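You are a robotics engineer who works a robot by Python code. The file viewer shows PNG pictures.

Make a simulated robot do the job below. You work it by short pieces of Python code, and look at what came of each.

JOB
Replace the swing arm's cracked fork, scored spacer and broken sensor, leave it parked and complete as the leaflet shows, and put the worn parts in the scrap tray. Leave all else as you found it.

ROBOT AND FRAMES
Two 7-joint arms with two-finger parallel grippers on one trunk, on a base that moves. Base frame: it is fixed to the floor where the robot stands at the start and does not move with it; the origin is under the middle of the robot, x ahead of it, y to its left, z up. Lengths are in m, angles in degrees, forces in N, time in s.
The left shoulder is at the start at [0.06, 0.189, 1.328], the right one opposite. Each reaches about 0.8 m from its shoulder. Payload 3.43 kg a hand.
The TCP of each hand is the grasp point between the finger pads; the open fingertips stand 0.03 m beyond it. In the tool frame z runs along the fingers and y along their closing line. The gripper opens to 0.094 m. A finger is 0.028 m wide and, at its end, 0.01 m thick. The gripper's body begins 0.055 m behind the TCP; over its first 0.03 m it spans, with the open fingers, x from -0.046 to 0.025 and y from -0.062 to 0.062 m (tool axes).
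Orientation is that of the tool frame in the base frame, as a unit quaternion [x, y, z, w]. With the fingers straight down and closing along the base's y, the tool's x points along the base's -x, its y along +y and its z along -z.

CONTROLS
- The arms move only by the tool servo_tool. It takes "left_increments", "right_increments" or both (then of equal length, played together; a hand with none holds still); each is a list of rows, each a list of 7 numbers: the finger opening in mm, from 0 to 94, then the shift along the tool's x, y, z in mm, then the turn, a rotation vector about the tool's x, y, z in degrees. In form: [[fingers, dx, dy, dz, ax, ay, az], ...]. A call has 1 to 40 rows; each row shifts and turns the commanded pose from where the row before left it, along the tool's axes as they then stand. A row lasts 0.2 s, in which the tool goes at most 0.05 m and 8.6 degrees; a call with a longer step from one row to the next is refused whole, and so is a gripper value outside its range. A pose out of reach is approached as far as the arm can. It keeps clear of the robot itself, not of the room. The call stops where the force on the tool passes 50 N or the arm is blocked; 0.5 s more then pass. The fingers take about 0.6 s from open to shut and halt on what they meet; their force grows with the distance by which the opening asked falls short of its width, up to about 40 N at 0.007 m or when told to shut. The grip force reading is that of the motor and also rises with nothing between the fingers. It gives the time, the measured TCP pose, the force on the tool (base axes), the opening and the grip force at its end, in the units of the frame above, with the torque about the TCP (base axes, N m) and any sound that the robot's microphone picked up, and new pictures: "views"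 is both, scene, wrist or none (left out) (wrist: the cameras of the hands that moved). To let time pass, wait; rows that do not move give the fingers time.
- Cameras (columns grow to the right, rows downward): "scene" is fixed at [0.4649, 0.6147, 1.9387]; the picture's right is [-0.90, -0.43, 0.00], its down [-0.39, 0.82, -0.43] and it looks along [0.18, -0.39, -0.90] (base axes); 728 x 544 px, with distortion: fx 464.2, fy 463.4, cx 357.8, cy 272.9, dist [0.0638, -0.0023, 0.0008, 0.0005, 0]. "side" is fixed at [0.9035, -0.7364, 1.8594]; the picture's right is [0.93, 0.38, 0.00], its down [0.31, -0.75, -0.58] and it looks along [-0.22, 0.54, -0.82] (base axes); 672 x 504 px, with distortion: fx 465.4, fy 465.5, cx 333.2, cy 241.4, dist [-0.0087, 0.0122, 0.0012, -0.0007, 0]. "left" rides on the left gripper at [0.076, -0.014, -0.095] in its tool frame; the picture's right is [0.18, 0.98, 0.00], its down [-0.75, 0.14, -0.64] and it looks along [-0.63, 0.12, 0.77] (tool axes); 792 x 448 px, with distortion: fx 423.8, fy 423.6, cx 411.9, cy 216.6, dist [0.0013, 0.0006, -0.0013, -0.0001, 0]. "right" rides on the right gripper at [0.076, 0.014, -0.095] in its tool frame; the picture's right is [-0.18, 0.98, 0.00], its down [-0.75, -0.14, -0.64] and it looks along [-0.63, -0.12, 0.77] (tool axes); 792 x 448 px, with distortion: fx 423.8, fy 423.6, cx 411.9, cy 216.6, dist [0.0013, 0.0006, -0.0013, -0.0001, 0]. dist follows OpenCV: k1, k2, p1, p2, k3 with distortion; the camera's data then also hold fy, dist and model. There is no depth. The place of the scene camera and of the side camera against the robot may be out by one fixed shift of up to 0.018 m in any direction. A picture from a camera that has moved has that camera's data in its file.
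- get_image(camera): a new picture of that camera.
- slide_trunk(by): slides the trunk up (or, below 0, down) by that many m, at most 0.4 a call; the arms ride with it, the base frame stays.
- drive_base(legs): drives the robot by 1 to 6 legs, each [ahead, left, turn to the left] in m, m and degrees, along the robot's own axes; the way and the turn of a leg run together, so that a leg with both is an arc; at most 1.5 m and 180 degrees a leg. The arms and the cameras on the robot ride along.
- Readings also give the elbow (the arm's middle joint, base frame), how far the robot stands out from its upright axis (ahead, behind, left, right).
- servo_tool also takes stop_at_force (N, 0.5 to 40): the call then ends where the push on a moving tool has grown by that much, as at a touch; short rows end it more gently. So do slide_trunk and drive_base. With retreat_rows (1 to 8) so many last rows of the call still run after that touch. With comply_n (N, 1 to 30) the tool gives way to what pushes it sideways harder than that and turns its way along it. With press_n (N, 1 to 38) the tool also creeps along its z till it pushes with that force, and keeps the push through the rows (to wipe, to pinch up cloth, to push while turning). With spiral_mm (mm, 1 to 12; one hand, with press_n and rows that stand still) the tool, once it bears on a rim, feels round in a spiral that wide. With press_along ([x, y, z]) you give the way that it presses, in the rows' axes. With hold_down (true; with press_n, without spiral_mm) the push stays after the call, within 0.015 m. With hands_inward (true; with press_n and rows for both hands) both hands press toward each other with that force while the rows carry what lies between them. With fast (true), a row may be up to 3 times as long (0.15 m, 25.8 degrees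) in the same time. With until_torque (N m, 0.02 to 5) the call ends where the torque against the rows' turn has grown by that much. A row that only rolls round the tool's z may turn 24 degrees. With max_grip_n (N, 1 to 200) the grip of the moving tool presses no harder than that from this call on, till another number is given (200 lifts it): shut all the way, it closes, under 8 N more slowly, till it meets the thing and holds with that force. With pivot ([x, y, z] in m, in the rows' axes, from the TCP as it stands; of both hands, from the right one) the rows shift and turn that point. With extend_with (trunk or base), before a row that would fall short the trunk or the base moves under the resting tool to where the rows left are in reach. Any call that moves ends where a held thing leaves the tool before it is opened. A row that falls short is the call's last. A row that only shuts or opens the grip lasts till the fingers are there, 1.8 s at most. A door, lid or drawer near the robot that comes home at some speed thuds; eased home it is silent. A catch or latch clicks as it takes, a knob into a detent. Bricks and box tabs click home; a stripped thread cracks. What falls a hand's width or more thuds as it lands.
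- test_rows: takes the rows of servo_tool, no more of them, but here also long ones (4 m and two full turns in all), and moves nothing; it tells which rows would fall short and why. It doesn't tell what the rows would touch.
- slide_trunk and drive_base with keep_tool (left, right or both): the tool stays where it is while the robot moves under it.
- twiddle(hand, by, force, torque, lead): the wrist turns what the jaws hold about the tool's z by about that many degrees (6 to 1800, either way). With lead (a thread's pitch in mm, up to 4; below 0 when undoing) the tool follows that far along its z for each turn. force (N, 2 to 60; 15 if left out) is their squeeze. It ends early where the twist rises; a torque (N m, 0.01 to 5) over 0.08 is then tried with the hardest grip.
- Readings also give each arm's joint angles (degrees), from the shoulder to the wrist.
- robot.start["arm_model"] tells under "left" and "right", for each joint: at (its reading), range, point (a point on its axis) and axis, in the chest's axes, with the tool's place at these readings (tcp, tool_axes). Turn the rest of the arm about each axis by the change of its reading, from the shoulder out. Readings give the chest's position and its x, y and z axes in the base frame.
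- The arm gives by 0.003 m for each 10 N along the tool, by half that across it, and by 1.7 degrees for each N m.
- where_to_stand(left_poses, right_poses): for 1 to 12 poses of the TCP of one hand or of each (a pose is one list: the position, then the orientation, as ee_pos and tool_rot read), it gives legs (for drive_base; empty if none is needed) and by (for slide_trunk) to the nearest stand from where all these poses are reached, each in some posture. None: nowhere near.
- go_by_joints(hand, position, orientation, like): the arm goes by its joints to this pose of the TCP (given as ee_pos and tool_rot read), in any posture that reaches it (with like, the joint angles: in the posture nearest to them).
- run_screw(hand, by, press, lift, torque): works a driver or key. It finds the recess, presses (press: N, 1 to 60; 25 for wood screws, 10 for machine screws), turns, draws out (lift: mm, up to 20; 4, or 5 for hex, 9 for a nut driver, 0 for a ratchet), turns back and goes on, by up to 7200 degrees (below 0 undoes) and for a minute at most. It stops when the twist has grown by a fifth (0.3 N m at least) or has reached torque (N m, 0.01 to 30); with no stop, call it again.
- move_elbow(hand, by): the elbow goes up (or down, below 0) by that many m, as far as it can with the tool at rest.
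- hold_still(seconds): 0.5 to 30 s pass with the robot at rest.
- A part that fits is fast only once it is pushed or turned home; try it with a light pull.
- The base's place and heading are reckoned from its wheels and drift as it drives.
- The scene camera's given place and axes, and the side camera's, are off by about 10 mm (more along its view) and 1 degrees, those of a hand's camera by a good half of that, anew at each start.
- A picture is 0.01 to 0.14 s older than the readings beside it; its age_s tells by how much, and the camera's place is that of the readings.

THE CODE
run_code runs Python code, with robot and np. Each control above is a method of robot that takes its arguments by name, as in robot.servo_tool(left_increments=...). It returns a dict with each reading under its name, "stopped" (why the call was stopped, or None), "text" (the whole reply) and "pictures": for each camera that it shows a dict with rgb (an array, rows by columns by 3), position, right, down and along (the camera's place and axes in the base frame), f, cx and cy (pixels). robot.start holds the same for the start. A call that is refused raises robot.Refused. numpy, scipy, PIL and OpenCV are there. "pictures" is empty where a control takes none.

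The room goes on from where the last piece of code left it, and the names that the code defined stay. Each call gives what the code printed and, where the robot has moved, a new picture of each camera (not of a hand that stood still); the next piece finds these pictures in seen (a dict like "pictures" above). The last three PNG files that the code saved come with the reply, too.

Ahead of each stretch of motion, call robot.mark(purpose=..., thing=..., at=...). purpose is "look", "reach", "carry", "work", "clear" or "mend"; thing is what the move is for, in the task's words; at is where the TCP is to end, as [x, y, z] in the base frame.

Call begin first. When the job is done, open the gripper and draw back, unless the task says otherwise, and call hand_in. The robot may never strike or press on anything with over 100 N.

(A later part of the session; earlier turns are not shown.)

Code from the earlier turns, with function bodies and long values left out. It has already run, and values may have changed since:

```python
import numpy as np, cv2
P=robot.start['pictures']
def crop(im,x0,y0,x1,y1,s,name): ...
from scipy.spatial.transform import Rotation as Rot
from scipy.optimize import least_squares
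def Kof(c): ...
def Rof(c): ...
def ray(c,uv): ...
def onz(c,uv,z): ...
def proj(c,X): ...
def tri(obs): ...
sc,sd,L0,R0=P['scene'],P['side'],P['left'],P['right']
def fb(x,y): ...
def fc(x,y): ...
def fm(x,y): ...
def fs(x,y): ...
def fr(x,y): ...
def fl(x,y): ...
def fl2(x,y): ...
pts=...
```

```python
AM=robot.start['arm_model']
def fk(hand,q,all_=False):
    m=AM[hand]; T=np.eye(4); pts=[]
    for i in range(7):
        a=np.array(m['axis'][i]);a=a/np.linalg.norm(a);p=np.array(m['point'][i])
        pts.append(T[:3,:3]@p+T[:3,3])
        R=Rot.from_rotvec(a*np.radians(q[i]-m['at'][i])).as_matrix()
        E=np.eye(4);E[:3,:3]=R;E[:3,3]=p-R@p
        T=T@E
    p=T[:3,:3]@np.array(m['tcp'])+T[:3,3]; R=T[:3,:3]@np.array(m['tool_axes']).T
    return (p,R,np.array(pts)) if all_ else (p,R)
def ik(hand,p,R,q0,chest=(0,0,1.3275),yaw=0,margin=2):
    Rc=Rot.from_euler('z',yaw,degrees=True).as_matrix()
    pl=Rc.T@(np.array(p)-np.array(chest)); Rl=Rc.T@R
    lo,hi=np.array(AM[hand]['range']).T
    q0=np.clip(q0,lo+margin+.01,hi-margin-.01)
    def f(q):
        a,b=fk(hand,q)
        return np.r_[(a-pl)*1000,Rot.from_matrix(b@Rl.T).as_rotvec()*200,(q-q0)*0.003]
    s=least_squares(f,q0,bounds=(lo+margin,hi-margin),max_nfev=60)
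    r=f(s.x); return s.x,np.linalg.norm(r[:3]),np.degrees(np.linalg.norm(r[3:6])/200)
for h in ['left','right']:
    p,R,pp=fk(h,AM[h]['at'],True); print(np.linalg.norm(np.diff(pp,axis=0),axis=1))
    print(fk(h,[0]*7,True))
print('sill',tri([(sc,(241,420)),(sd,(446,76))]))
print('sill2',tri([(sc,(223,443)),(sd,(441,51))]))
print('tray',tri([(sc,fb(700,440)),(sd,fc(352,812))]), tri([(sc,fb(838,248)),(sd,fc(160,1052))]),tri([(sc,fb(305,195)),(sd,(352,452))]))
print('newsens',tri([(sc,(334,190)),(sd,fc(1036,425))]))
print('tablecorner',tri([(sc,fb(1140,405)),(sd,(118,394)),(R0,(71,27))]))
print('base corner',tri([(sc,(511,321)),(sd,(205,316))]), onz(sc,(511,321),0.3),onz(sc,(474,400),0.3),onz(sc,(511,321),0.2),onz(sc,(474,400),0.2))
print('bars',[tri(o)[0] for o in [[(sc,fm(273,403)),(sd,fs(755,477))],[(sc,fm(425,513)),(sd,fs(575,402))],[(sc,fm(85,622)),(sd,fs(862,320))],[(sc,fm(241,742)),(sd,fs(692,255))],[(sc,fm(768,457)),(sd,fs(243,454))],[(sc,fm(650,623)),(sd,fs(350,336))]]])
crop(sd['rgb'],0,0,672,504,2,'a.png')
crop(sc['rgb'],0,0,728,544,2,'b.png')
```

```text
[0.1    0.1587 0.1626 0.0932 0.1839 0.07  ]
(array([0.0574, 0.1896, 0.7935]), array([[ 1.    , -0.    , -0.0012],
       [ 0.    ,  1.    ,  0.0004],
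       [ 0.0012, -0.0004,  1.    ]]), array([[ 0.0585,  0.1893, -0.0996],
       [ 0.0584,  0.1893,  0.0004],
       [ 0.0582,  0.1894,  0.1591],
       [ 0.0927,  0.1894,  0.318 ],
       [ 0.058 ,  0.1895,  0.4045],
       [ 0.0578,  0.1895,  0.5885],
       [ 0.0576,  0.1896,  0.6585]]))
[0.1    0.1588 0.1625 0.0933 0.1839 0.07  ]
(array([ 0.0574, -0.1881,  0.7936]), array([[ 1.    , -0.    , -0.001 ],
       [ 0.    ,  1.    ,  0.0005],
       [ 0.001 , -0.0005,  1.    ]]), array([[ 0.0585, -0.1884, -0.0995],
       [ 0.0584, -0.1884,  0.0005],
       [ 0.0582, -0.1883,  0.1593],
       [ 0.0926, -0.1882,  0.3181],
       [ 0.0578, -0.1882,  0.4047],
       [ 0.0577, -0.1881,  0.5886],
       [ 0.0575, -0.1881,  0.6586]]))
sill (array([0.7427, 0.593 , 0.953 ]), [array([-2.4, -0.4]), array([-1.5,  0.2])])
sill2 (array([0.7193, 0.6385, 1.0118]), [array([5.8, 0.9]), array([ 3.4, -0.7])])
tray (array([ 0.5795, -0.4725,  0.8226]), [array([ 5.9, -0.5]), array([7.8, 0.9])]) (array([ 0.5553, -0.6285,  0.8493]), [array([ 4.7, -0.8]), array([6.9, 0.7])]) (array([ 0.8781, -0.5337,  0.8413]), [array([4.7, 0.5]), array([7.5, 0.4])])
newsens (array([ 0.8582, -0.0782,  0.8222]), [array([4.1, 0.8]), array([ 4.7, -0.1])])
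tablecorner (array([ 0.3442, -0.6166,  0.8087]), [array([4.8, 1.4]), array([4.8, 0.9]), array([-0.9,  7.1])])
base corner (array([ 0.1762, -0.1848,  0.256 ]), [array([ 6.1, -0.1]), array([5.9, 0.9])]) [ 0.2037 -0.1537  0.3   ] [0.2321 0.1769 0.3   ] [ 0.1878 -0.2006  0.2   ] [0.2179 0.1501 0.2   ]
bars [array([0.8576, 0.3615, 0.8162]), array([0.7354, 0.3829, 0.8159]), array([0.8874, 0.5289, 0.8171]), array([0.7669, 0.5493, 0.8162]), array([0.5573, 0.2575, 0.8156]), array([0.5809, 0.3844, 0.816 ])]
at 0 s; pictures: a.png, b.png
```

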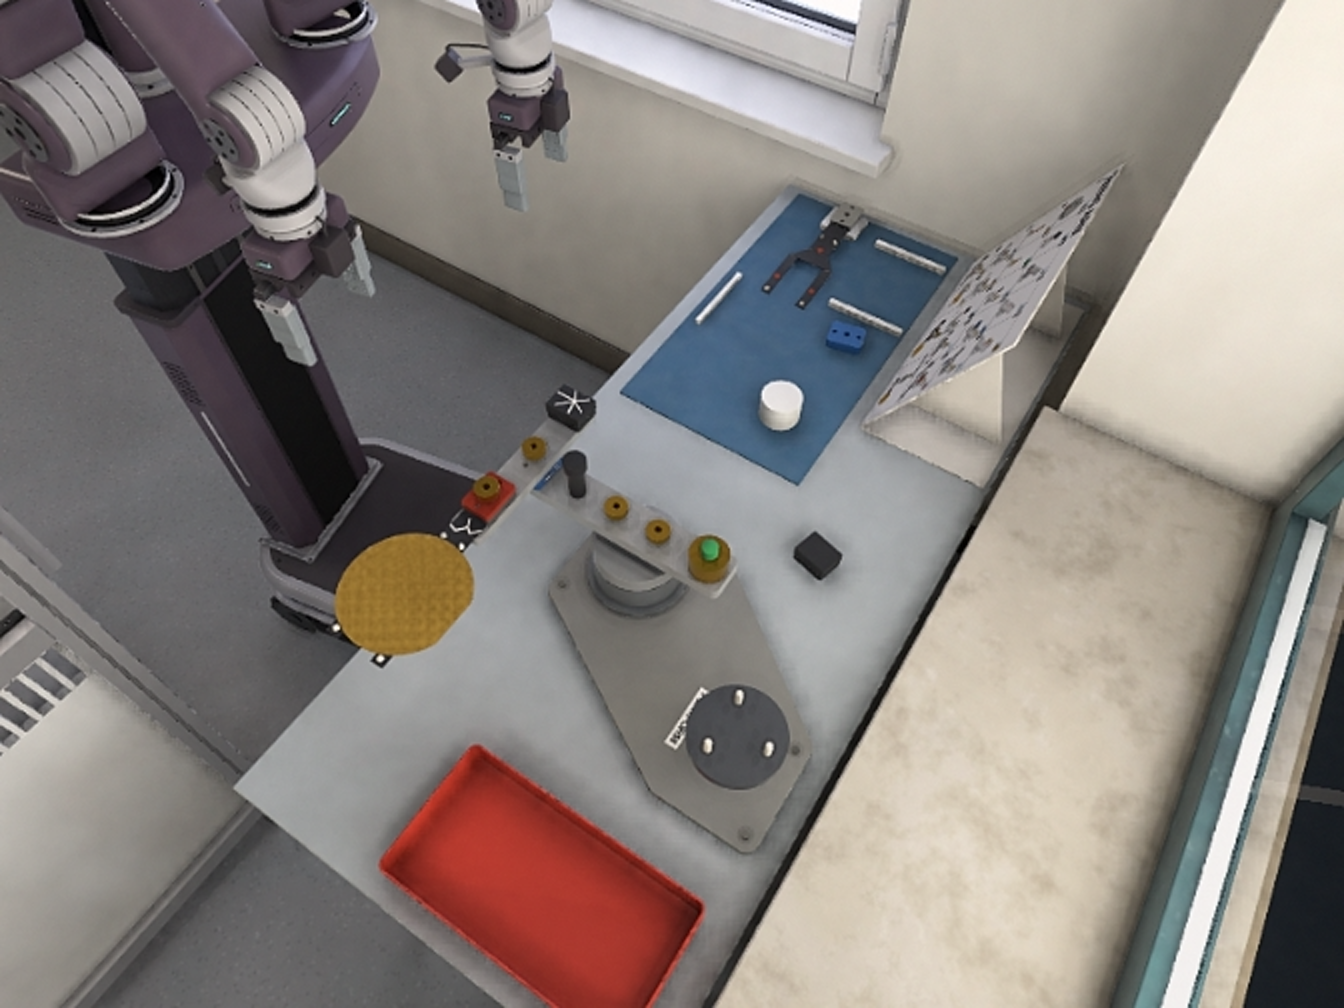

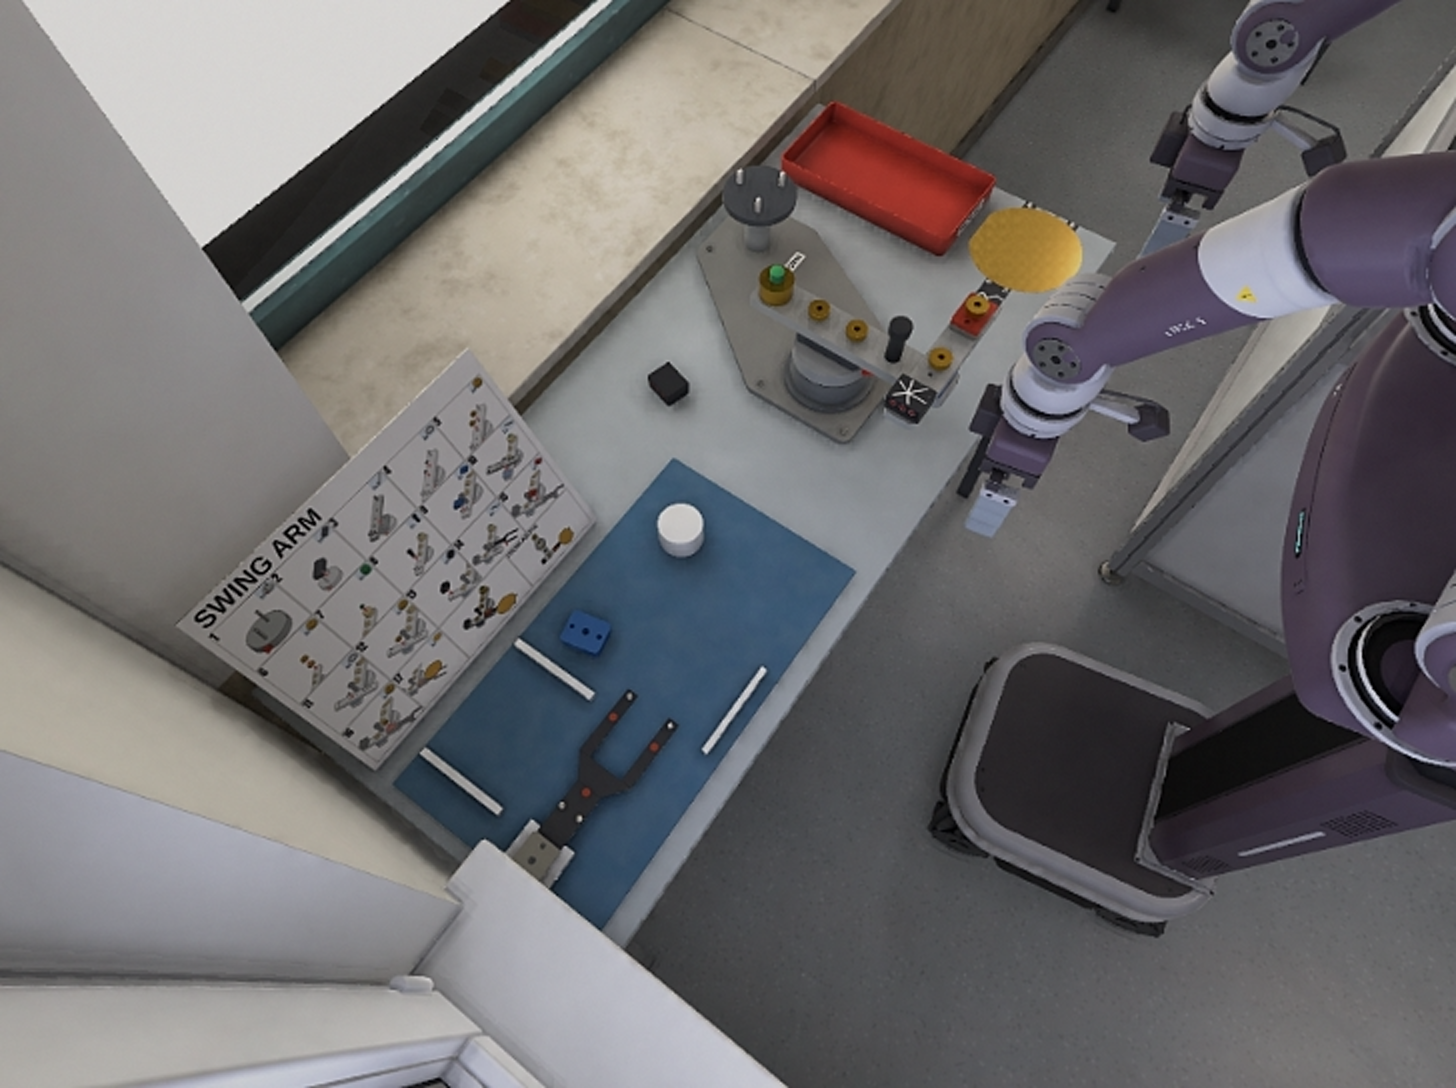

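```python
import copy
def adj(c,dp,dr):
    c=dict(c); R=Rot.from_rotvec(dr).as_matrix()@Rof(c)   # dr in camera axes
    c['right'],c['down'],c['along']=R; c['position']=np.array(c['position'])+dp; return c
names=list(pts.keys())
cams0=[sc,sd,L0,R0]
def idx(c): return [i for i,x in enumerate(cams0) if x is c][0]
X0=np.array([tri(pts[k])[0] for k in names])
def res(x):
    cs=[adj(c,x[6*i:6*i+3]+(x[24:27] if i<2 else 0),x[6*i+3:6*i+6]) for i,c in enumerate(cams0)]
    X=x[27:].reshape(-1,3); r=[]
    for j,k in enumerate(names):
        for c,uv in pts[k]: r+=list((proj(cs[idx(c)],X[j])-np.array(uv))/0.5)
    for i in range(4):
        r+=list(x[6*i:6*i+3]/(0.007 if i<2 else 0.0035))+list(x[6*i+3:6*i+6]/np.radians(0.7 if i<2 else 0.4))
    r+=list(x[24:27]/0.008)
    return np.array(r)
s=least_squares(res,np.r_[np.zeros(27),X0.ravel()],loss='soft_l1',x_scale=0.01)
x=s.x;print(x[:24].reshape(4,6),x[24:27],np.sqrt(np.mean(res(x)**2)))
cs=[adj(c,x[6*i:6*i+3]+(x[24:27] if i<2 else 0),x[6*i+3:6*i+6]) for i,c in enumerate(cams0)]
SC,SD=cs[:2]
X=dict(zip(names,x[27:].reshape(-1,3)))
d=X['mat1']-X['mat2'];d2=X['mat3']-X['mat1'];print(np.degrees(np.arctan2(d[1],d[0])),np.degrees(np.arctan2(d2[1],d2[0]))-90)
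TH=-10.5
U=np.array([np.cos(np.radians(TH)),np.sin(np.radians(TH)),0]);V=np.array([-U[1],U[0],0]);Z=np.array([0,0,1.])
def uv(p): return np.array([p@U,p@V,p[2]])
for k in names: print(k,X[k],uv(X[k]))
for nm,o in {'sill':[(SC,(241,420)),(SD,(438,82))],'sill2':[(SC,(223.5,443)),(SD,(446,75))],'newsens':[(SC,(334,190)),(SD,fc(1036,425))],'tray1':[(SC,fb(712,405)),(SD,fc(352,812))],'tray2':[(SC,fb(838,248)),(SD,fc(160,1052))],'tray3':[(SC,fb(305,195)),(SD,(352,455))]}.items():
    a,r=tri(o);print(nm,a,uv(a),r)
crop(sd['rgb'],380,30,480,130,8,'a.png')
crop(sc['rgb'],200,390,320,510,8,'b.png')
```

```text
[[-0.0048  0.0013 -0.0011  0.0001 -0.0051 -0.0163]
 [ 0.0057  0.0021  0.0016  0.0027 -0.0031 -0.0017]
 [-0.001  -0.0024 -0.0017  0.0058 -0.0004 -0.0027]
 [ 0.0009  0.0012  0.0015 -0.0098 -0.0011 -0.0033]] [0.0006 0.0052 0.0006] 0.49307770749234114
-11.065982287711956 -11.161388816663163
nutFork [ 0.4887 -0.24    0.9878] [ 0.5243 -0.1469  0.9878]
nutCross [ 0.5047 -0.1568  0.9707] [ 0.5248 -0.0622  0.9707]
nutA [ 0.6223 -0.18    0.9398] [ 0.6447 -0.0635  0.9398]
nutB [ 0.6812 -0.1916  0.9394] [ 0.7047 -0.0643  0.9394]
knob [ 0.5651 -0.1685  0.9876] [ 0.5863 -0.0627  0.9876]
star [ 0.5231 -0.0813  0.9794] [0.5292 0.0154 0.9794]
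green [ 0.7502 -0.2052  0.9651] [ 0.775  -0.065   0.9651]
pin1 [ 0.8366 -0.3436  0.932 ] [ 0.8852 -0.1854  0.932 ]
pin2 [ 0.8248 -0.4047  0.9315] [ 0.8847 -0.2476  0.9315]
pin3 [ 0.8836 -0.384   0.9311] [ 0.9387 -0.2165  0.9311]
white [0.7361 0.1388 0.8441] [0.6985 0.2706 0.8441]
spacer [0.785  0.3181 0.8203] [0.7138 0.4559 0.8203]
mat1 [0.8001 0.0307 0.8043] [0.7811 0.176  0.8043]
mat2 [0.5017 0.0891 0.8037] [0.4771 0.179  0.8037]
mat3 [0.9079 0.5773 0.8039] [0.7875 0.7331 0.8039]
mat4 [0.6094 0.6402 0.8015] [0.4826 0.7405 0.8015]
forkhole [0.7088 0.5866 0.8268] [0.5901 0.7059 0.8268]
forkhole2 [0.706  0.5681 0.8261] [0.5907 0.6873 0.8261]
ft1 [0.6984 0.3677 0.81  ] [0.6197 0.4888 0.81  ]
ft2 [0.6352 0.3799 0.8098] [0.5553 0.4893 0.8098]
fr0 [0.6904 0.4944 0.8159] [0.5887 0.6119 0.8159]
lf_tl [1.0838 0.5429 1.0611] [0.9667 0.7314 1.0611]
lf_tr [1.002  0.1311 1.0612] [0.9614 0.3115 1.0612]
lf_br [0.8505 0.163  0.8047] [0.8065 0.3152 0.8047]
oldtip [ 0.4153 -0.448   0.9602] [ 0.49   -0.3648  0.9602]
oldtip2 [ 0.4776 -0.4601  0.9592] [ 0.5535 -0.3654  0.9592]
oldp1 [ 0.4631 -0.3031  0.9597] [ 0.5106 -0.2137  0.9597]
oldp2 [ 0.4881 -0.308   0.9598] [ 0.536  -0.2139  0.9598]
sill [0.7407 0.5938 0.9304] [0.6201 0.7189 0.9304] [array([0.4, 0.1]), array([ 0.3, -0. ])]
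sill2 [0.7531 0.6469 0.925 ] [0.6226 0.7733 0.925 ] [array([-0.4, -0.1]), array([-0.3,  0. ])]
newsens [ 0.8576 -0.0757  0.8198] [0.857  0.0818 0.8198] [array([-0.1, -0. ]), array([-0.1,  0. ])]
tray1 [ 0.5758 -0.4737  0.8346] [ 0.6525 -0.3608  0.8346] [array([ 0.1, -0. ]), array([0.2, 0. ])]
tray2 [ 0.5456 -0.6249  0.8373] [ 0.6503 -0.515   0.8373] [array([-0.,  0.]), array([-0.1, -0. ])]
tray3 [ 0.8746 -0.5367  0.8325] [ 0.9578 -0.3683  0.8325] [array([-0.1, -0. ]), array([-0.1, -0. ])]
at 0 s; pictures: a.png, b.png
```

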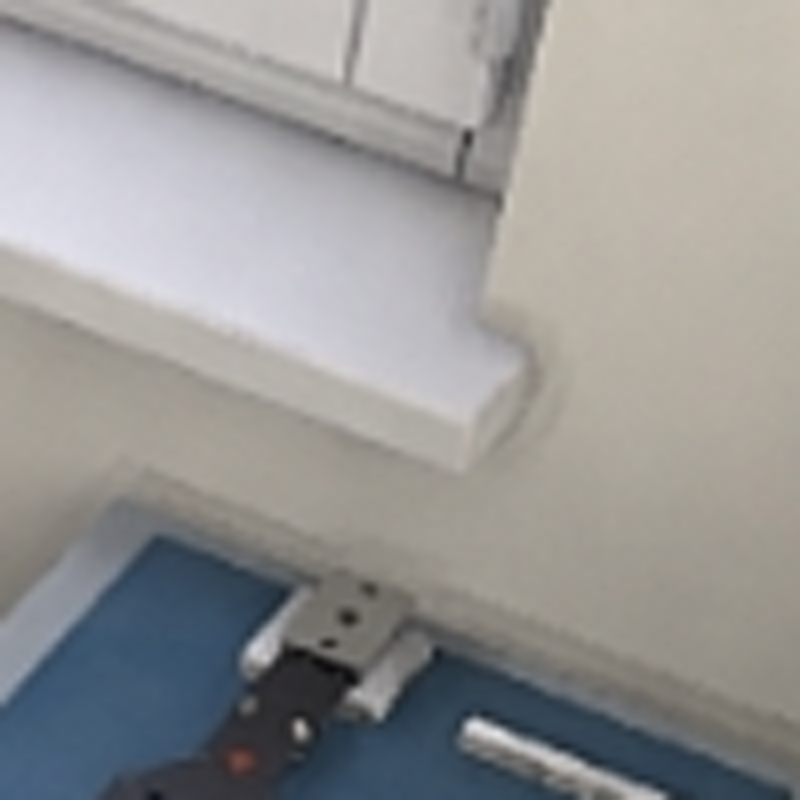

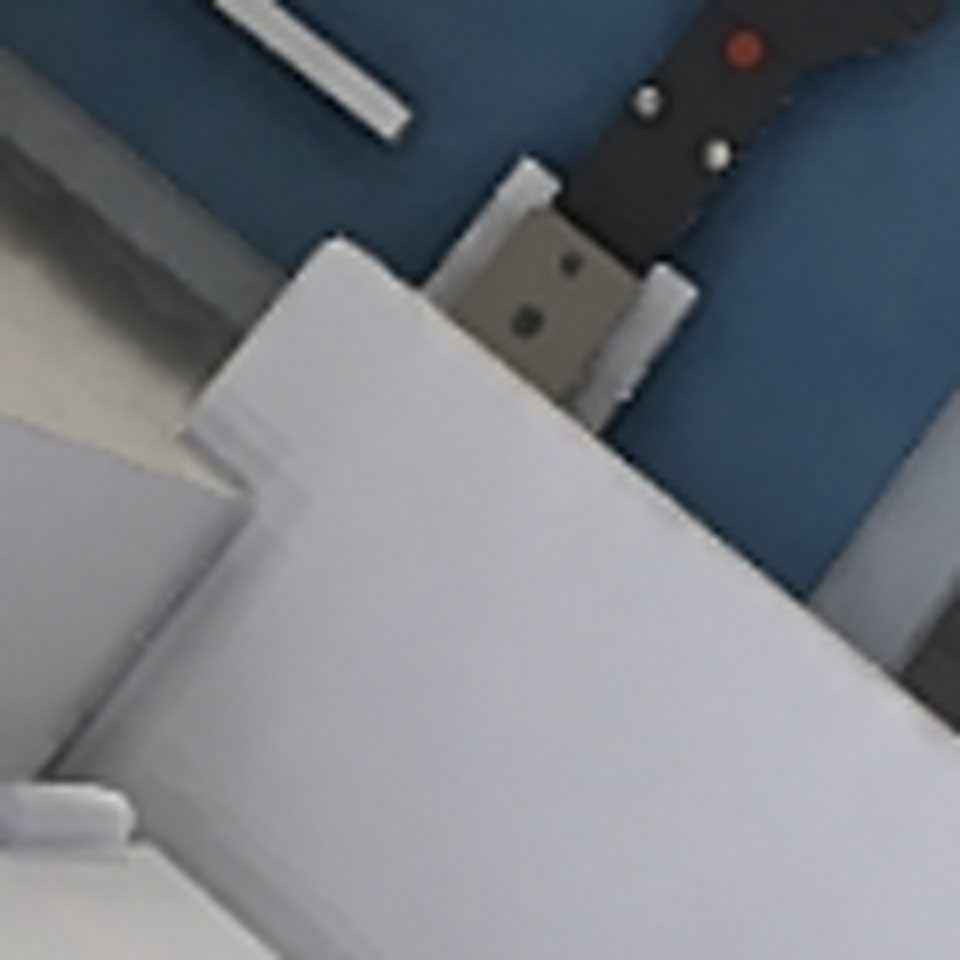

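```python
TH=-11.1
U=np.array([np.cos(np.radians(TH)),np.sin(np.radians(TH)),0]);V=np.array([-U[1],U[0],0])
def W(u,v,z): return U*u+V*v+Z*z
def down(ang):
    # tool z down; tool x points along base direction 'ang' (deg, measured from U)
    a=np.radians(ang); x=U*np.cos(a)+V*np.sin(a); z=-Z; return np.c_[x,np.cross(z,x),z]
for k in names: print(k,uv(X[k]))
Rd=np.diag([-1,1,-1.])
for dz in [-0.55,-0.5,-0.45,-0.4,-0.35,-0.3,-0.25,-0.2,-0.15,-0.1]:
    ok=[]
    for r in np.arange(0.14,0.64,0.02):
        q,e,a=ik('left',[0.0585+r,0.189,dz],Rd,np.array([0,40,20,90,0,30,0.]),chest=(0,0,0))
        if e<1 and a<0.5: ok.append(r)
    print(dz,min(ok) if ok else None,max(ok) if ok else None)
```

```text
nutFork [ 0.5258 -0.1414  0.9878]
nutCross [ 0.5255 -0.0567  0.9707]
nutA [ 0.6453 -0.0568  0.9398]
nutB [ 0.7053 -0.0569  0.9394]
knob [ 0.587  -0.0565  0.9876]
star [0.529  0.0209 0.9794]
green [ 0.7757 -0.0569  0.9651]
pin1 [ 0.8871 -0.1761  0.932 ]
pin2 [ 0.8872 -0.2383  0.9315]
pin3 [ 0.941  -0.2067  0.9311]
white [0.6956 0.2779 0.8441]
spacer [0.709  0.4633 0.8203]
mat1 [0.7792 0.1842 0.8043]
mat2 [0.4752 0.184  0.8037]
mat3 [0.7798 0.7413 0.8039]
mat4 [0.4748 0.7455 0.8015]
forkhole [0.5827 0.7121 0.8268]
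forkhole2 [0.5834 0.6934 0.8261]
ft1 [0.6146 0.4953 0.81  ]
ft2 [0.5502 0.4951 0.8098]
fr0 [0.5822 0.6181 0.8159]
lf_tl [0.959  0.7414 1.0611]
lf_tr [0.958  0.3215 1.0612]
lf_br [0.8032 0.3237 0.8047]
oldtip [ 0.4938 -0.3596  0.9602]
oldtip2 [ 0.5573 -0.3596  0.9592]
oldp1 [ 0.5128 -0.2083  0.9597]
oldp2 [ 0.5382 -0.2082  0.9598]
-0.55 0.14 0.47999999999999987
-0.5 0.14 0.49999999999999983
-0.45 0.14 0.5399999999999998
-0.4 0.14 0.5399999999999998
-0.35 0.14 0.5599999999999998
-0.3 0.14 0.5399999999999998
-0.25 0.14 0.5399999999999998
-0.2 0.14 0.5199999999999998
-0.15 0.16 0.49999999999999983
-0.1 0.18 0.43999999999999984
at 0 s; pictures: none, as the robot has not moved
```

```python
print('led',tri([(SC,(650,267)),(SD,(171,56))]))
print('column',tri([(SC,(582,362)),(SD,(141,285))]),tri([(SC,(569,430)),(SD,(190,230))]))
print('cartwheel',onz(SC,(555,287),0.03),uv(onz(SC,(555,287),0.03)))
w=onz(SC,(555,287),0.03)
for z in [0.3,0.6,0.8,0.9,1.0,1.1,1.2]: print(z,proj(SC,[w[0],w[1],z]),proj(SD,[w[0],w[1],z]))
crop(sc['rgb'],520,0,728,320,4,'a.png')
crop(sd['rgb'],0,200,240,504,4,'b.png')
def horiz(yaw,camside):
    a=np.radians(yaw); z=U*np.cos(a)+V*np.sin(a); y=Z*camside; return np.c_[np.cross(y,z),y,z]
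rng=np.random.default_rng(0)
def reach(hand,p,R,chest,yaw,n=6):
    best=None
    for i in range(n):
        q0=np.array([0,40,20,90,0,30,0.]) if i==0 else np.array([rng.uniform(-90,90),rng.uniform(10,80),20,90,rng.uniform(-120,120),rng.uniform(-90,30),rng.uniform(-150,150)])
        q,e,a=ik(hand,p,R,q0,chest,yaw)
        if best is None or e+a*3<best[1]+best[2]*3: best=(q,e,a)
        if e<0.5 and a<0.3: break
    return np.round(best[0]),round(best[1],1),round(best[2],1)
for (u0,v0,h) in [(0.26,0.11,1.27),(0.24,0.10,1.27)]:
    ch=W(u0,v0,h); print('stand',u0,v0,h)
    for yaw in [0,15]:
        for cs_ in [1,-1]:
            R=horiz(yaw,cs_); print(' wafer',yaw,cs_,uv(R[:,0]),reach('right',W(0.526,-0.285,0.957)-R[:,2]*0.08,R,ch,TH))
    for yaw in [15,30]:
        for cs_ in [1,-1]:
            R=horiz(yaw,cs_); print(' platform',yaw,cs_,reach('right',W(0.905,-0.207,0.935)-R[:,2]*0.08,R,ch,TH))
    print(' sensor',reach('right',W(0.857,0.09,0.84),down(180),ch,TH),reach('left',W(0.857,0.09,0.84),down(180),ch,TH))
    print(' tray',reach('right',W(0.70,-0.42,0.86),down(180),ch,TH))
    print(' forknutL',reach('left',W(0.526,-0.141,1.0),down(90),ch,TH))
    print(' forkrootL',reach('left',W(0.583,0.70,0.85),down(-90),ch,TH))
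```

```text
led (array([0.1504, 0.0772, 1.1897]), [array([-0.9,  0.1]), array([-0.5, -0.3])])
column (array([-0.1294, -0.1447,  0.222 ]), [array([ 8.8, -0.5]), array([7.5, 1.5])]) (array([-0.0997,  0.139 ,  0.2645]), [array([0.4, 0. ]), array([0.3, 0.1])])
cartwheel [ 0.0168 -0.5     0.03  ] [ 0.1127 -0.4875  0.03  ]
0.3 [581.7063 259.2767] [115.8175 373.3192]
0.6 [621.8148 217.9642] [ 76.4181 337.5837]
0.8 [658.0795 180.9159] [ 41.0565 305.5536]
0.9 [680.4296 158.2129] [ 19.4118 285.9827]
1.0 [706.5676 131.7762] [ -5.7505 263.2787]
1.1 [737.578  100.5554] [-35.4016 236.6122]
1.2 [775.0062  63.0552] [-70.9436 204.8149]
stand 0.26 0.11 1.27
 wafer 0 1 [-0.  1. -0.] (array([ 111.,   71.,   44.,   85., -109.,  -83.,   72.]), np.float64(0.0), np.float64(0.0))
 wafer 0 -1 [ 0. -1.  0.] (array([ 111.,   70.,   46.,   83., -110.,  -83., -108.]), np.float64(0.0), np.float64(0.0))
 wafer 15 1 [-0.2588  0.9659  0.    ] (array([ 104.,   77.,   29.,   83., -118.,  -86.,   82.]), np.float64(0.0), np.float64(0.0))
 wafer 15 -1 [ 0.2588 -0.9659  0.    ] (array([ 104.,   74.,   34.,   80., -118.,  -86.,  -97.]), np.float64(0.0), np.float64(0.0))
 platform 15 1 (array([ 33.,  86.,  23.,  62., -48., -84.,  96.]), np.float64(0.0), np.float64(0.0))
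 platform 15 -1 (array([ 33.,  81.,  36.,  51., -49., -82., -81.]), np.float64(0.0), np.float64(0.0))
 platform 30 1 (array([ 39., 101.,   1.,  57., -70., -82., 110.]), np.float64(0.0), np.float64(0.0))
 platform 30 -1 (array([ 39.,  94.,  18.,  43., -70., -81., -67.]), np.float64(0.0), np.float64(0.0))
 sensor (array([-17., 108., -12.,  29.,   0.,  53.,  17.]), np.float64(7.4), np.float64(2.5)) (array([-21., 109., -12.,  26.,   0.,  53.,  21.]), np.float64(13.4), np.float64(4.2))
 tray (array([ 42.,  83.,   7.,  51.,  -0.,  39., -42.]), np.float64(0.0), np.float64(0.0))
 forknutL (array([-65.,  54.,  13.,  73.,   0.,  39., -25.]), np.float64(0.0), np.float64(0.0))
 forkrootL (array([57., 77., 13., 60., -0., 30., 34.]), np.float64(0.0), np.float64(0.0))
stand 0.24 0.1 1.27
 wafer 0 1 [-0.  1. -0.] (array([ 106.,   85.,   19.,  105., -104.,  -82.,   62.]), np.float64(0.0), np.float64(0.0))
 wafer 0 -1 [ 0. -1.  0.] (array([ 106.,   69.,   50.,   83., -105.,  -84., -110.]), np.float64(0.0), np.float64(0.0))
 wafer 15 1 [-0.2588  0.9659  0.    ] (array([ 100.,   80.,   24.,   90., -114.,  -84.,   78.]), np.float64(0.0), np.float64(0.0))
 wafer 15 -1 [ 0.2588 -0.9659  0.    ] (array([ 100.,   73.,   37.,   80., -115.,  -86.,  -99.]), np.float64(0.0), np.float64(0.0))
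 platform 15 1 (array([ 30.,  87.,  22.,  60., -46., -82.,  98.]), np.float64(0.0), np.float64(0.0))
 platform 15 -1 (array([ 30.,  83.,  34.,  49., -46., -80., -80.]), np.float64(0.0), np.float64(0.0))
 platform 30 1 (array([ 36., 100.,   5.,  50., -68., -80., 113.]), np.float64(0.0), np.float64(0.0))
 platform 30 -1 (array([ 36.,  96.,  16.,  41., -68., -79., -65.]), np.float64(0.0), np.float64(0.0))
 sensor (array([-18., 110., -12.,  24.,   0.,  53.,  18.]), np.float64(17.6), np.float64(5.3)) (array([-20., 110., -12.,  23.,   0.,  53.,  20.]), np.float64(21.0), np.float64(6.1))
 tray (array([ 40.,  86.,   5.,  48.,  -0.,  41., -40.]), np.float64(0.0), np.float64(0.0))
 forknutL (array([-62.,  54.,  13.,  73.,   0.,  39., -28.]), np.float64(0.0), np.float64(0.0))
 forkrootL (array([55., 82.,  9., 54., -0., 35., 35.]), np.float64(0.0), np.float64(0.0))
at 0 s; pictures: a.png, b.png
```

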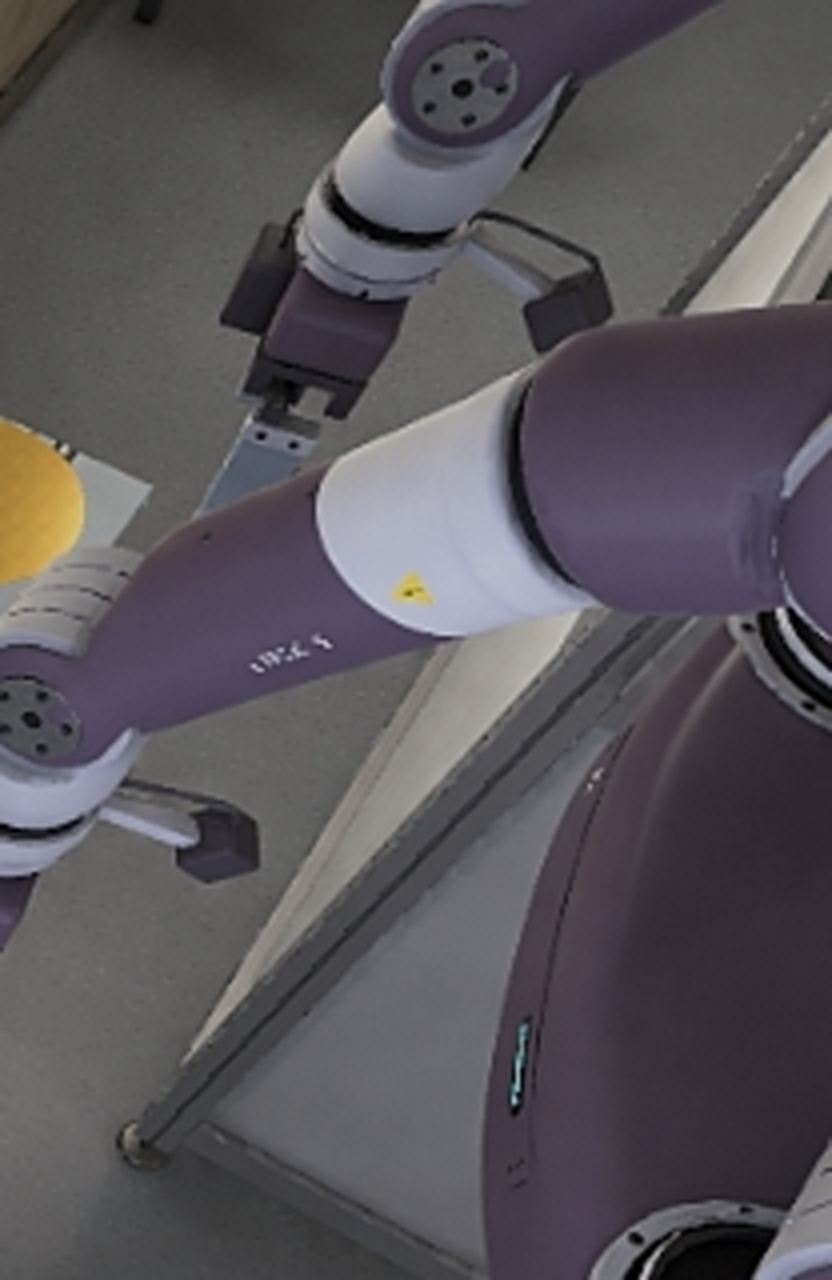

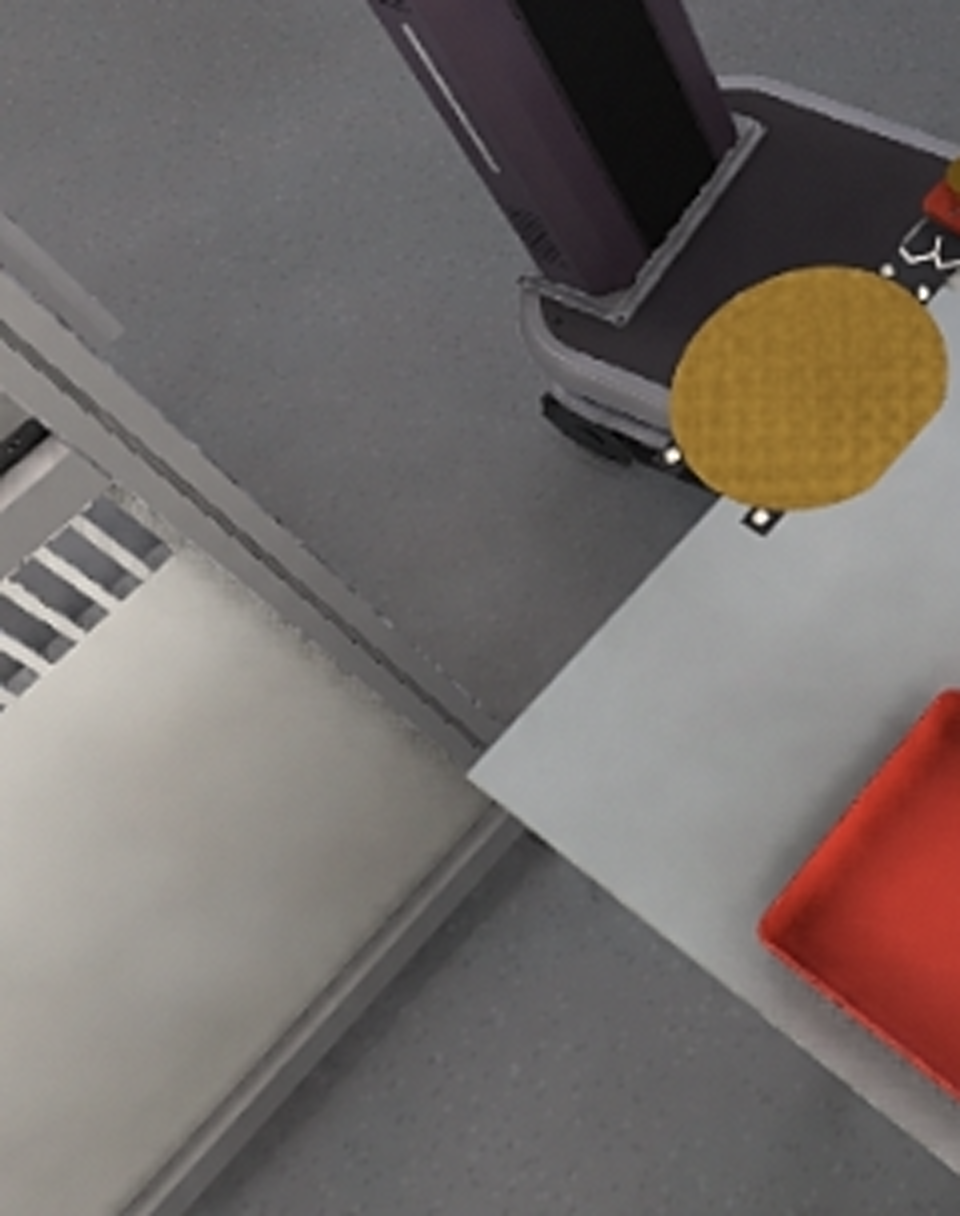

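```python
LOG=[]; ST={}
def upd(r):
    for k,v in r.items():
        if k not in('pictures','text'): ST[k]=v
    return r
upd(robot.start)
def pose(h): return np.array(ST[h+'_ee_pos'],float),Rot.from_quat(ST[h+'_tool_rot']).as_matrix()
def show(r,hs=('left','right')):
    print('t',r.get('time'),'stopped:',r.get('stopped'))
    for h in hs:
        if h+'_ee_pos' in r:
            p,R=pose(h)
            print(' ',h,'uvz',uv(p),'x',np.round(uv(R[:,0]),3),'z',np.round(uv(R[:,2]),3),'F',r[h+'_force'],'T',r[h+'_wrist_torque'],'w',r[h+'_grip_width'],'gf',r[h+'_grip_force'],'q',r[h+'_joint angles'])
    for l in r['text'].split('\n'):
        if not any(l.startswith(a) for a in ['left_','right_','time','trunk travel','robot x','stands','chest']): print('  |',l)
robot.mark(purpose='reach',thing='swing arm',at=[0.56,-0.16,1.155])
r=upd(robot.drive_base(legs=[[0.215,0.07,0]])); print(r['text'])
r=upd(robot.slide_trunk(by=-0.05)); print(r['text'])
```

```text
time: 2.2
left_ee_pos: [0.6201, 0.1698, 1.1645]
left_tool_rot: [-0.001, 1.0, 0.0, -0.002]
left_force: [1.4, -0.1, -0.4]
left_wrist_torque: [0.0, 0.02, -0.02]
left_grip_width: 0.094
left_grip_force: 0.1
left_joint angles: [-14.4, 18.4, 20.5, 108.5, 0.0, 32.6, 14.4]
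left_elbow: [0.4468, 0.2126, 1.581]
right_ee_pos: [0.5629, -0.1625, 1.2057]
right_tool_rot: [-0.001, 1.0, 0.001, -0.002]
right_force: [-0.6, 0.2, 0.3]
right_wrist_torque: [-0.02, -0.01, -0.01]
right_grip_width: 0.0939
right_grip_force: 0.1
right_joint angles: [8.5, 3.7, 20.2, 122.3, 0.1, 33.9, -8.6]
right_elbow: [0.3808, -0.138, 1.6166]
trunk travel left (down, up): [-0.9, 0.09]
robot x, y, heading: [0.2155, 0.068, 0.2]
stands out: [0.454, 0.264, 0.269, 0.293]
chest position: [0.2204, 0.0676, 1.3278]
chest axes: [[1.0, 0.0009, -0.0029], [-0.0009, 1.0, 0.0], [0.0029, 0.0, 1.0]]
time: 3.5
left_ee_pos: [0.6184, 0.1697, 1.1141]
left_tool_rot: [0.0, 1.0, 0.0, -0.001]
left_force: [0.0, -0.4, -0.3]
left_wrist_torque: [-0.03, 0.0, -0.02]
left_grip_width: 0.094
left_grip_force: 0.0
left_joint angles: [-14.4, 18.5, 20.8, 108.3, 0.0, 32.4, 14.4]
left_elbow: [0.449, 0.2112, 1.5323]
right_ee_pos: [0.5607, -0.1631, 1.1558]
right_tool_rot: [-0.001, 1.0, 0.001, -0.001]
right_force: [0.1, 0.2, -0.4]
right_wrist_torque: [0.01, -0.01, 0.03]
right_grip_width: 0.0939
right_grip_force: 0.2
right_joint angles: [8.5, 3.8, 20.3, 122.3, 0.1, 33.7, -8.6]
right_elbow: [0.382, -0.1387, 1.5684]
trunk travel left (down, up): [-0.85, 0.14]
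robot x, y, heading: [0.2154, 0.0679, 0.1]
stands out: [0.452, 0.264, 0.268, 0.293]
chest position: [0.2185, 0.0664, 1.2791]
chest axes: [[1.0, 0.0008, -0.0011], [-0.0008, 1.0, 0.0003], [0.0011, -0.0003, 1.0]]
at 3 s; pictures: scene, right, left, side
```

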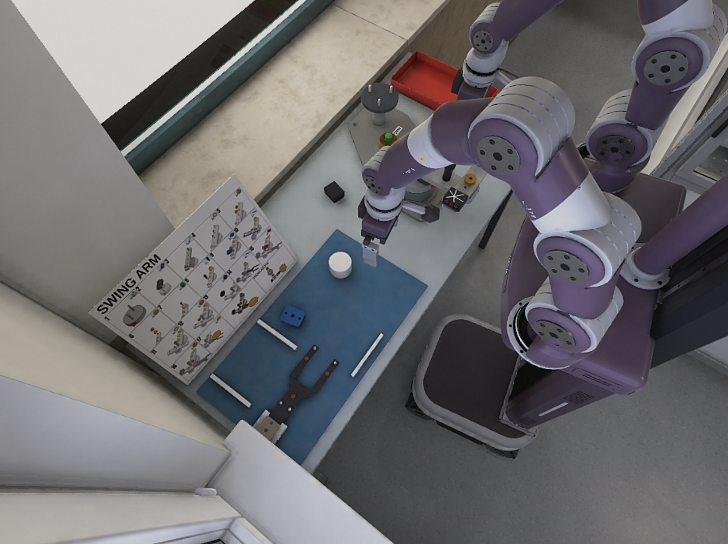

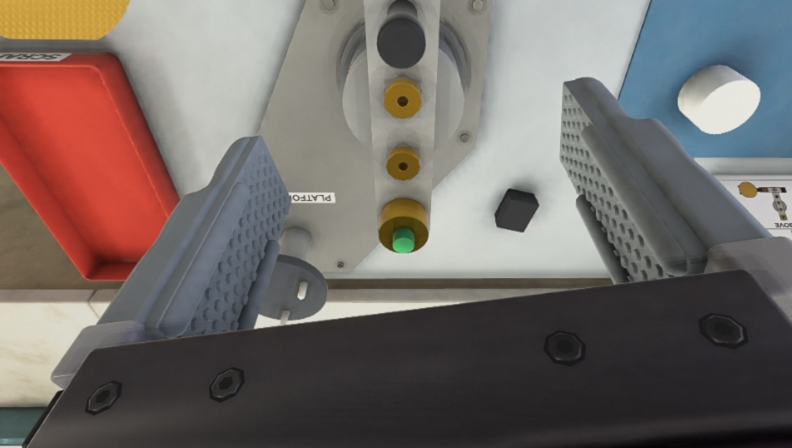

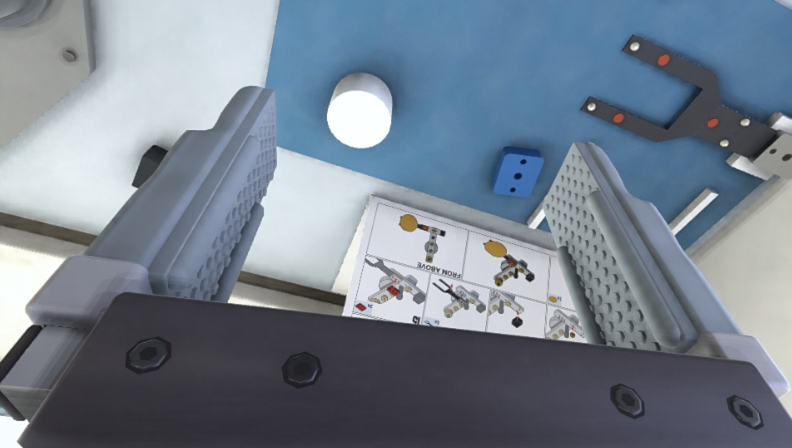

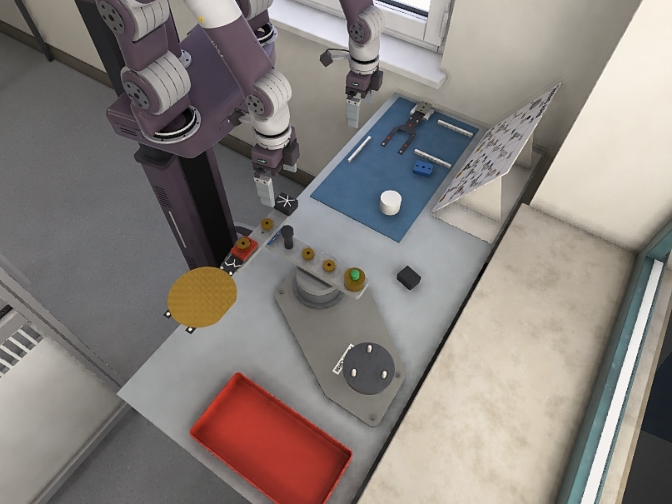

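```python
PIC={'L0':L0,'R0':R0,'sc0':sc,'sd0':sd}
POSE={'L0':(np.array(robot.start['left_ee_pos']),Rot.from_quat(robot.start['left_tool_rot']).as_matrix()),'R0':(np.array(robot.start['right_ee_pos']),Rot.from_quat(robot.start['right_tool_rot']).as_matrix())}
def keep(name,c):
    PIC[name]=c
    if name[0] in 'LR': POSE[name]=pose('left' if name[0]=='L' else 'right')
keep('L1',seen['left']);keep('R1',seen['right'])
from scipy.spatial.transform import Slerp
def path(h,wps,v=0.04,w=7.5,start=None,g0=None,smooth=0.03,ease=True,minrows=2):
    """wps: list of (p,R,grip_mm or None). Blended path, rows of tool increments."""
    p0,R0_=start if start is not None else pose(h)
    g=GR[h] if g0 is None else g0
    Ps=[p0];Rs=[R0_];Gs=[g]
    for p,R,gg in wps:
        Ps.append(np.array(p,float));Rs.append(Rs[-1] if R is None else R);Gs.append(Gs[-1] if gg is None else gg)
    S=[0]
    for i in range(1,len(Ps)):
        d=np.linalg.norm(Ps[i]-Ps[i-1])/v; a=np.degrees(Rot.from_matrix(Rs[i-1].T@Rs[i]).magnitude())/w
        S.append(S[-1]+max(d,a,1e-3))
    S=np.array(S);T=S[-1]
    n=max(minrows,int(np.ceil(T+(1.5 if ease else 0))))
    # trapezoid timing
    vv=np.ones(n)
    if ease and n>=4: vv[0]=0.55;vv[-1]=0.3;vv[-2]=0.7
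    elif ease and n>=2: vv[-1]=0.5
    s=np.cumsum(vv)/vv.sum()*T
    sl=Slerp(S,Rot.from_matrix(np.array(Rs)));Ps=np.array(Ps)
    def at(x):
        x=np.clip(x,0,T);return np.array([np.interp(x,S,Ps[:,k]) for k in range(3)])
    out=[];pp,RR=p0,R0_
    for x in s:
        hw=min(smooth/v,x,T-x)
        p=np.mean([at(x+e*hw) for e in np.linspace(-1,1,7)],axis=0)
        R=sl(min(x,T)).as_matrix()
        out.append([float(np.clip(np.interp(x,S,Gs),0,94))]+list(map(float,RR.T@(p-pp)*1000))+list(map(float,np.degrees(Rot.from_matrix(RR.T@R).as_rotvec()))))
        pp,RR=p,R
    return out
GR={'left':94,'right':94}
def pad(rows,n,front=False):
    z=[[rows[0 if front else -1][0],0,0,0,0,0,0]]*(n-len(rows))
    return z+rows if front else rows+z
def go(L=None,R=None,test=False,views=None,**kw):
    n=max(len(L or []),len(R or []));a={}
    if L: a['left_increments']=pad(L,n)
    if R: a['right_increments']=pad(R,n)
    if test:
        r=robot.test_rows(**a);print(n,'rows:',r['text']);return r
    if views: a['views']=views
    r=upd(robot.servo_tool(**a,**kw))
    if L: GR['left']=L[-1][0]
    if R: GR['right']=R[-1][0]
    show(r,[h for h,x in(('left',L),('right',R)) if x]);return r
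def campose(h,p,R):
    # nominal camera for a tool pose
    n='L0' if h=='left' else 'R0';c=PIC[n];p0,R0_=POSE[n]
    d=dict(c);d['position']=p+R@R0_.T@(c['position']-p0)
    for k in('right','down','along'): d[k]=R@R0_.T@c[k]
    return d
def rz(a): return Rot.from_euler('z',a,degrees=True).as_matrix()
def rot(axis,a): return Rot.from_rotvec(np.array(axis)/np.linalg.norm(axis)*np.radians(a)).as_matrix()
# leaflet plane
lf0=W(0.8035,0.3225,0.805); lfu=W(0.155,0,0.256); lfw=W(0,0.419,0)
def lfp(a,b): return lf0+lfw*(1-a)+lfu*b   # a: 0 left..1 right, b: 0 bottom..1 top
Rl=rot(V,-30)@down(180-10.6)
for pc in [W(0.735,0.47,0.985),W(0.735,0.61,0.985)]:
    c=campose('left',pc,Rl);print(uv(c['position']),uv(c['along']),uv(c['right']))
    print(np.round([proj(c,lfp(a,b)) for b in(0,.45,.85) for a in(0,.5,1)]).tolist())
rows=path('left',[(W(0.735,0.47,0.985),Rl,None)]);go(L=rows,test=True)
crop(PIC['R1']['rgb'],470,160,570,260,8,'a.png')
crop(PIC['L1']['rgb'],560,10,792,240,5,'b.png')
crop(PIC['L1']['rgb'][::-1,::-1],200,100,460,260,5,'c.png')
```

```text
[0.6199 0.4691 1.0282] [ 0.9398  0.0004 -0.3417] [-0.0003  1.      0.0004]
[[877.0, -36.0], [519.0, -34.0], [161.0, -35.0], [832.0, 193.0], [509.0, 194.0], [185.0, 194.0], [799.0, 362.0], [501.0, 362.0], [203.0, 362.0]]
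[0.6199 0.6091 1.0282] [ 0.9398  0.0004 -0.3417] [-0.0003  1.      0.0004]
[[638.0, -35.0], [280.0, -34.0], [-80.0, -36.0], [616.0, 193.0], [293.0, 194.0], [-31.0, 193.0], [600.0, 362.0], [302.0, 362.0], [4.0, 362.0]]
9 rows: every row is in reach
at 3 s; pictures: scene, side, a.png, b.png, c.png
```

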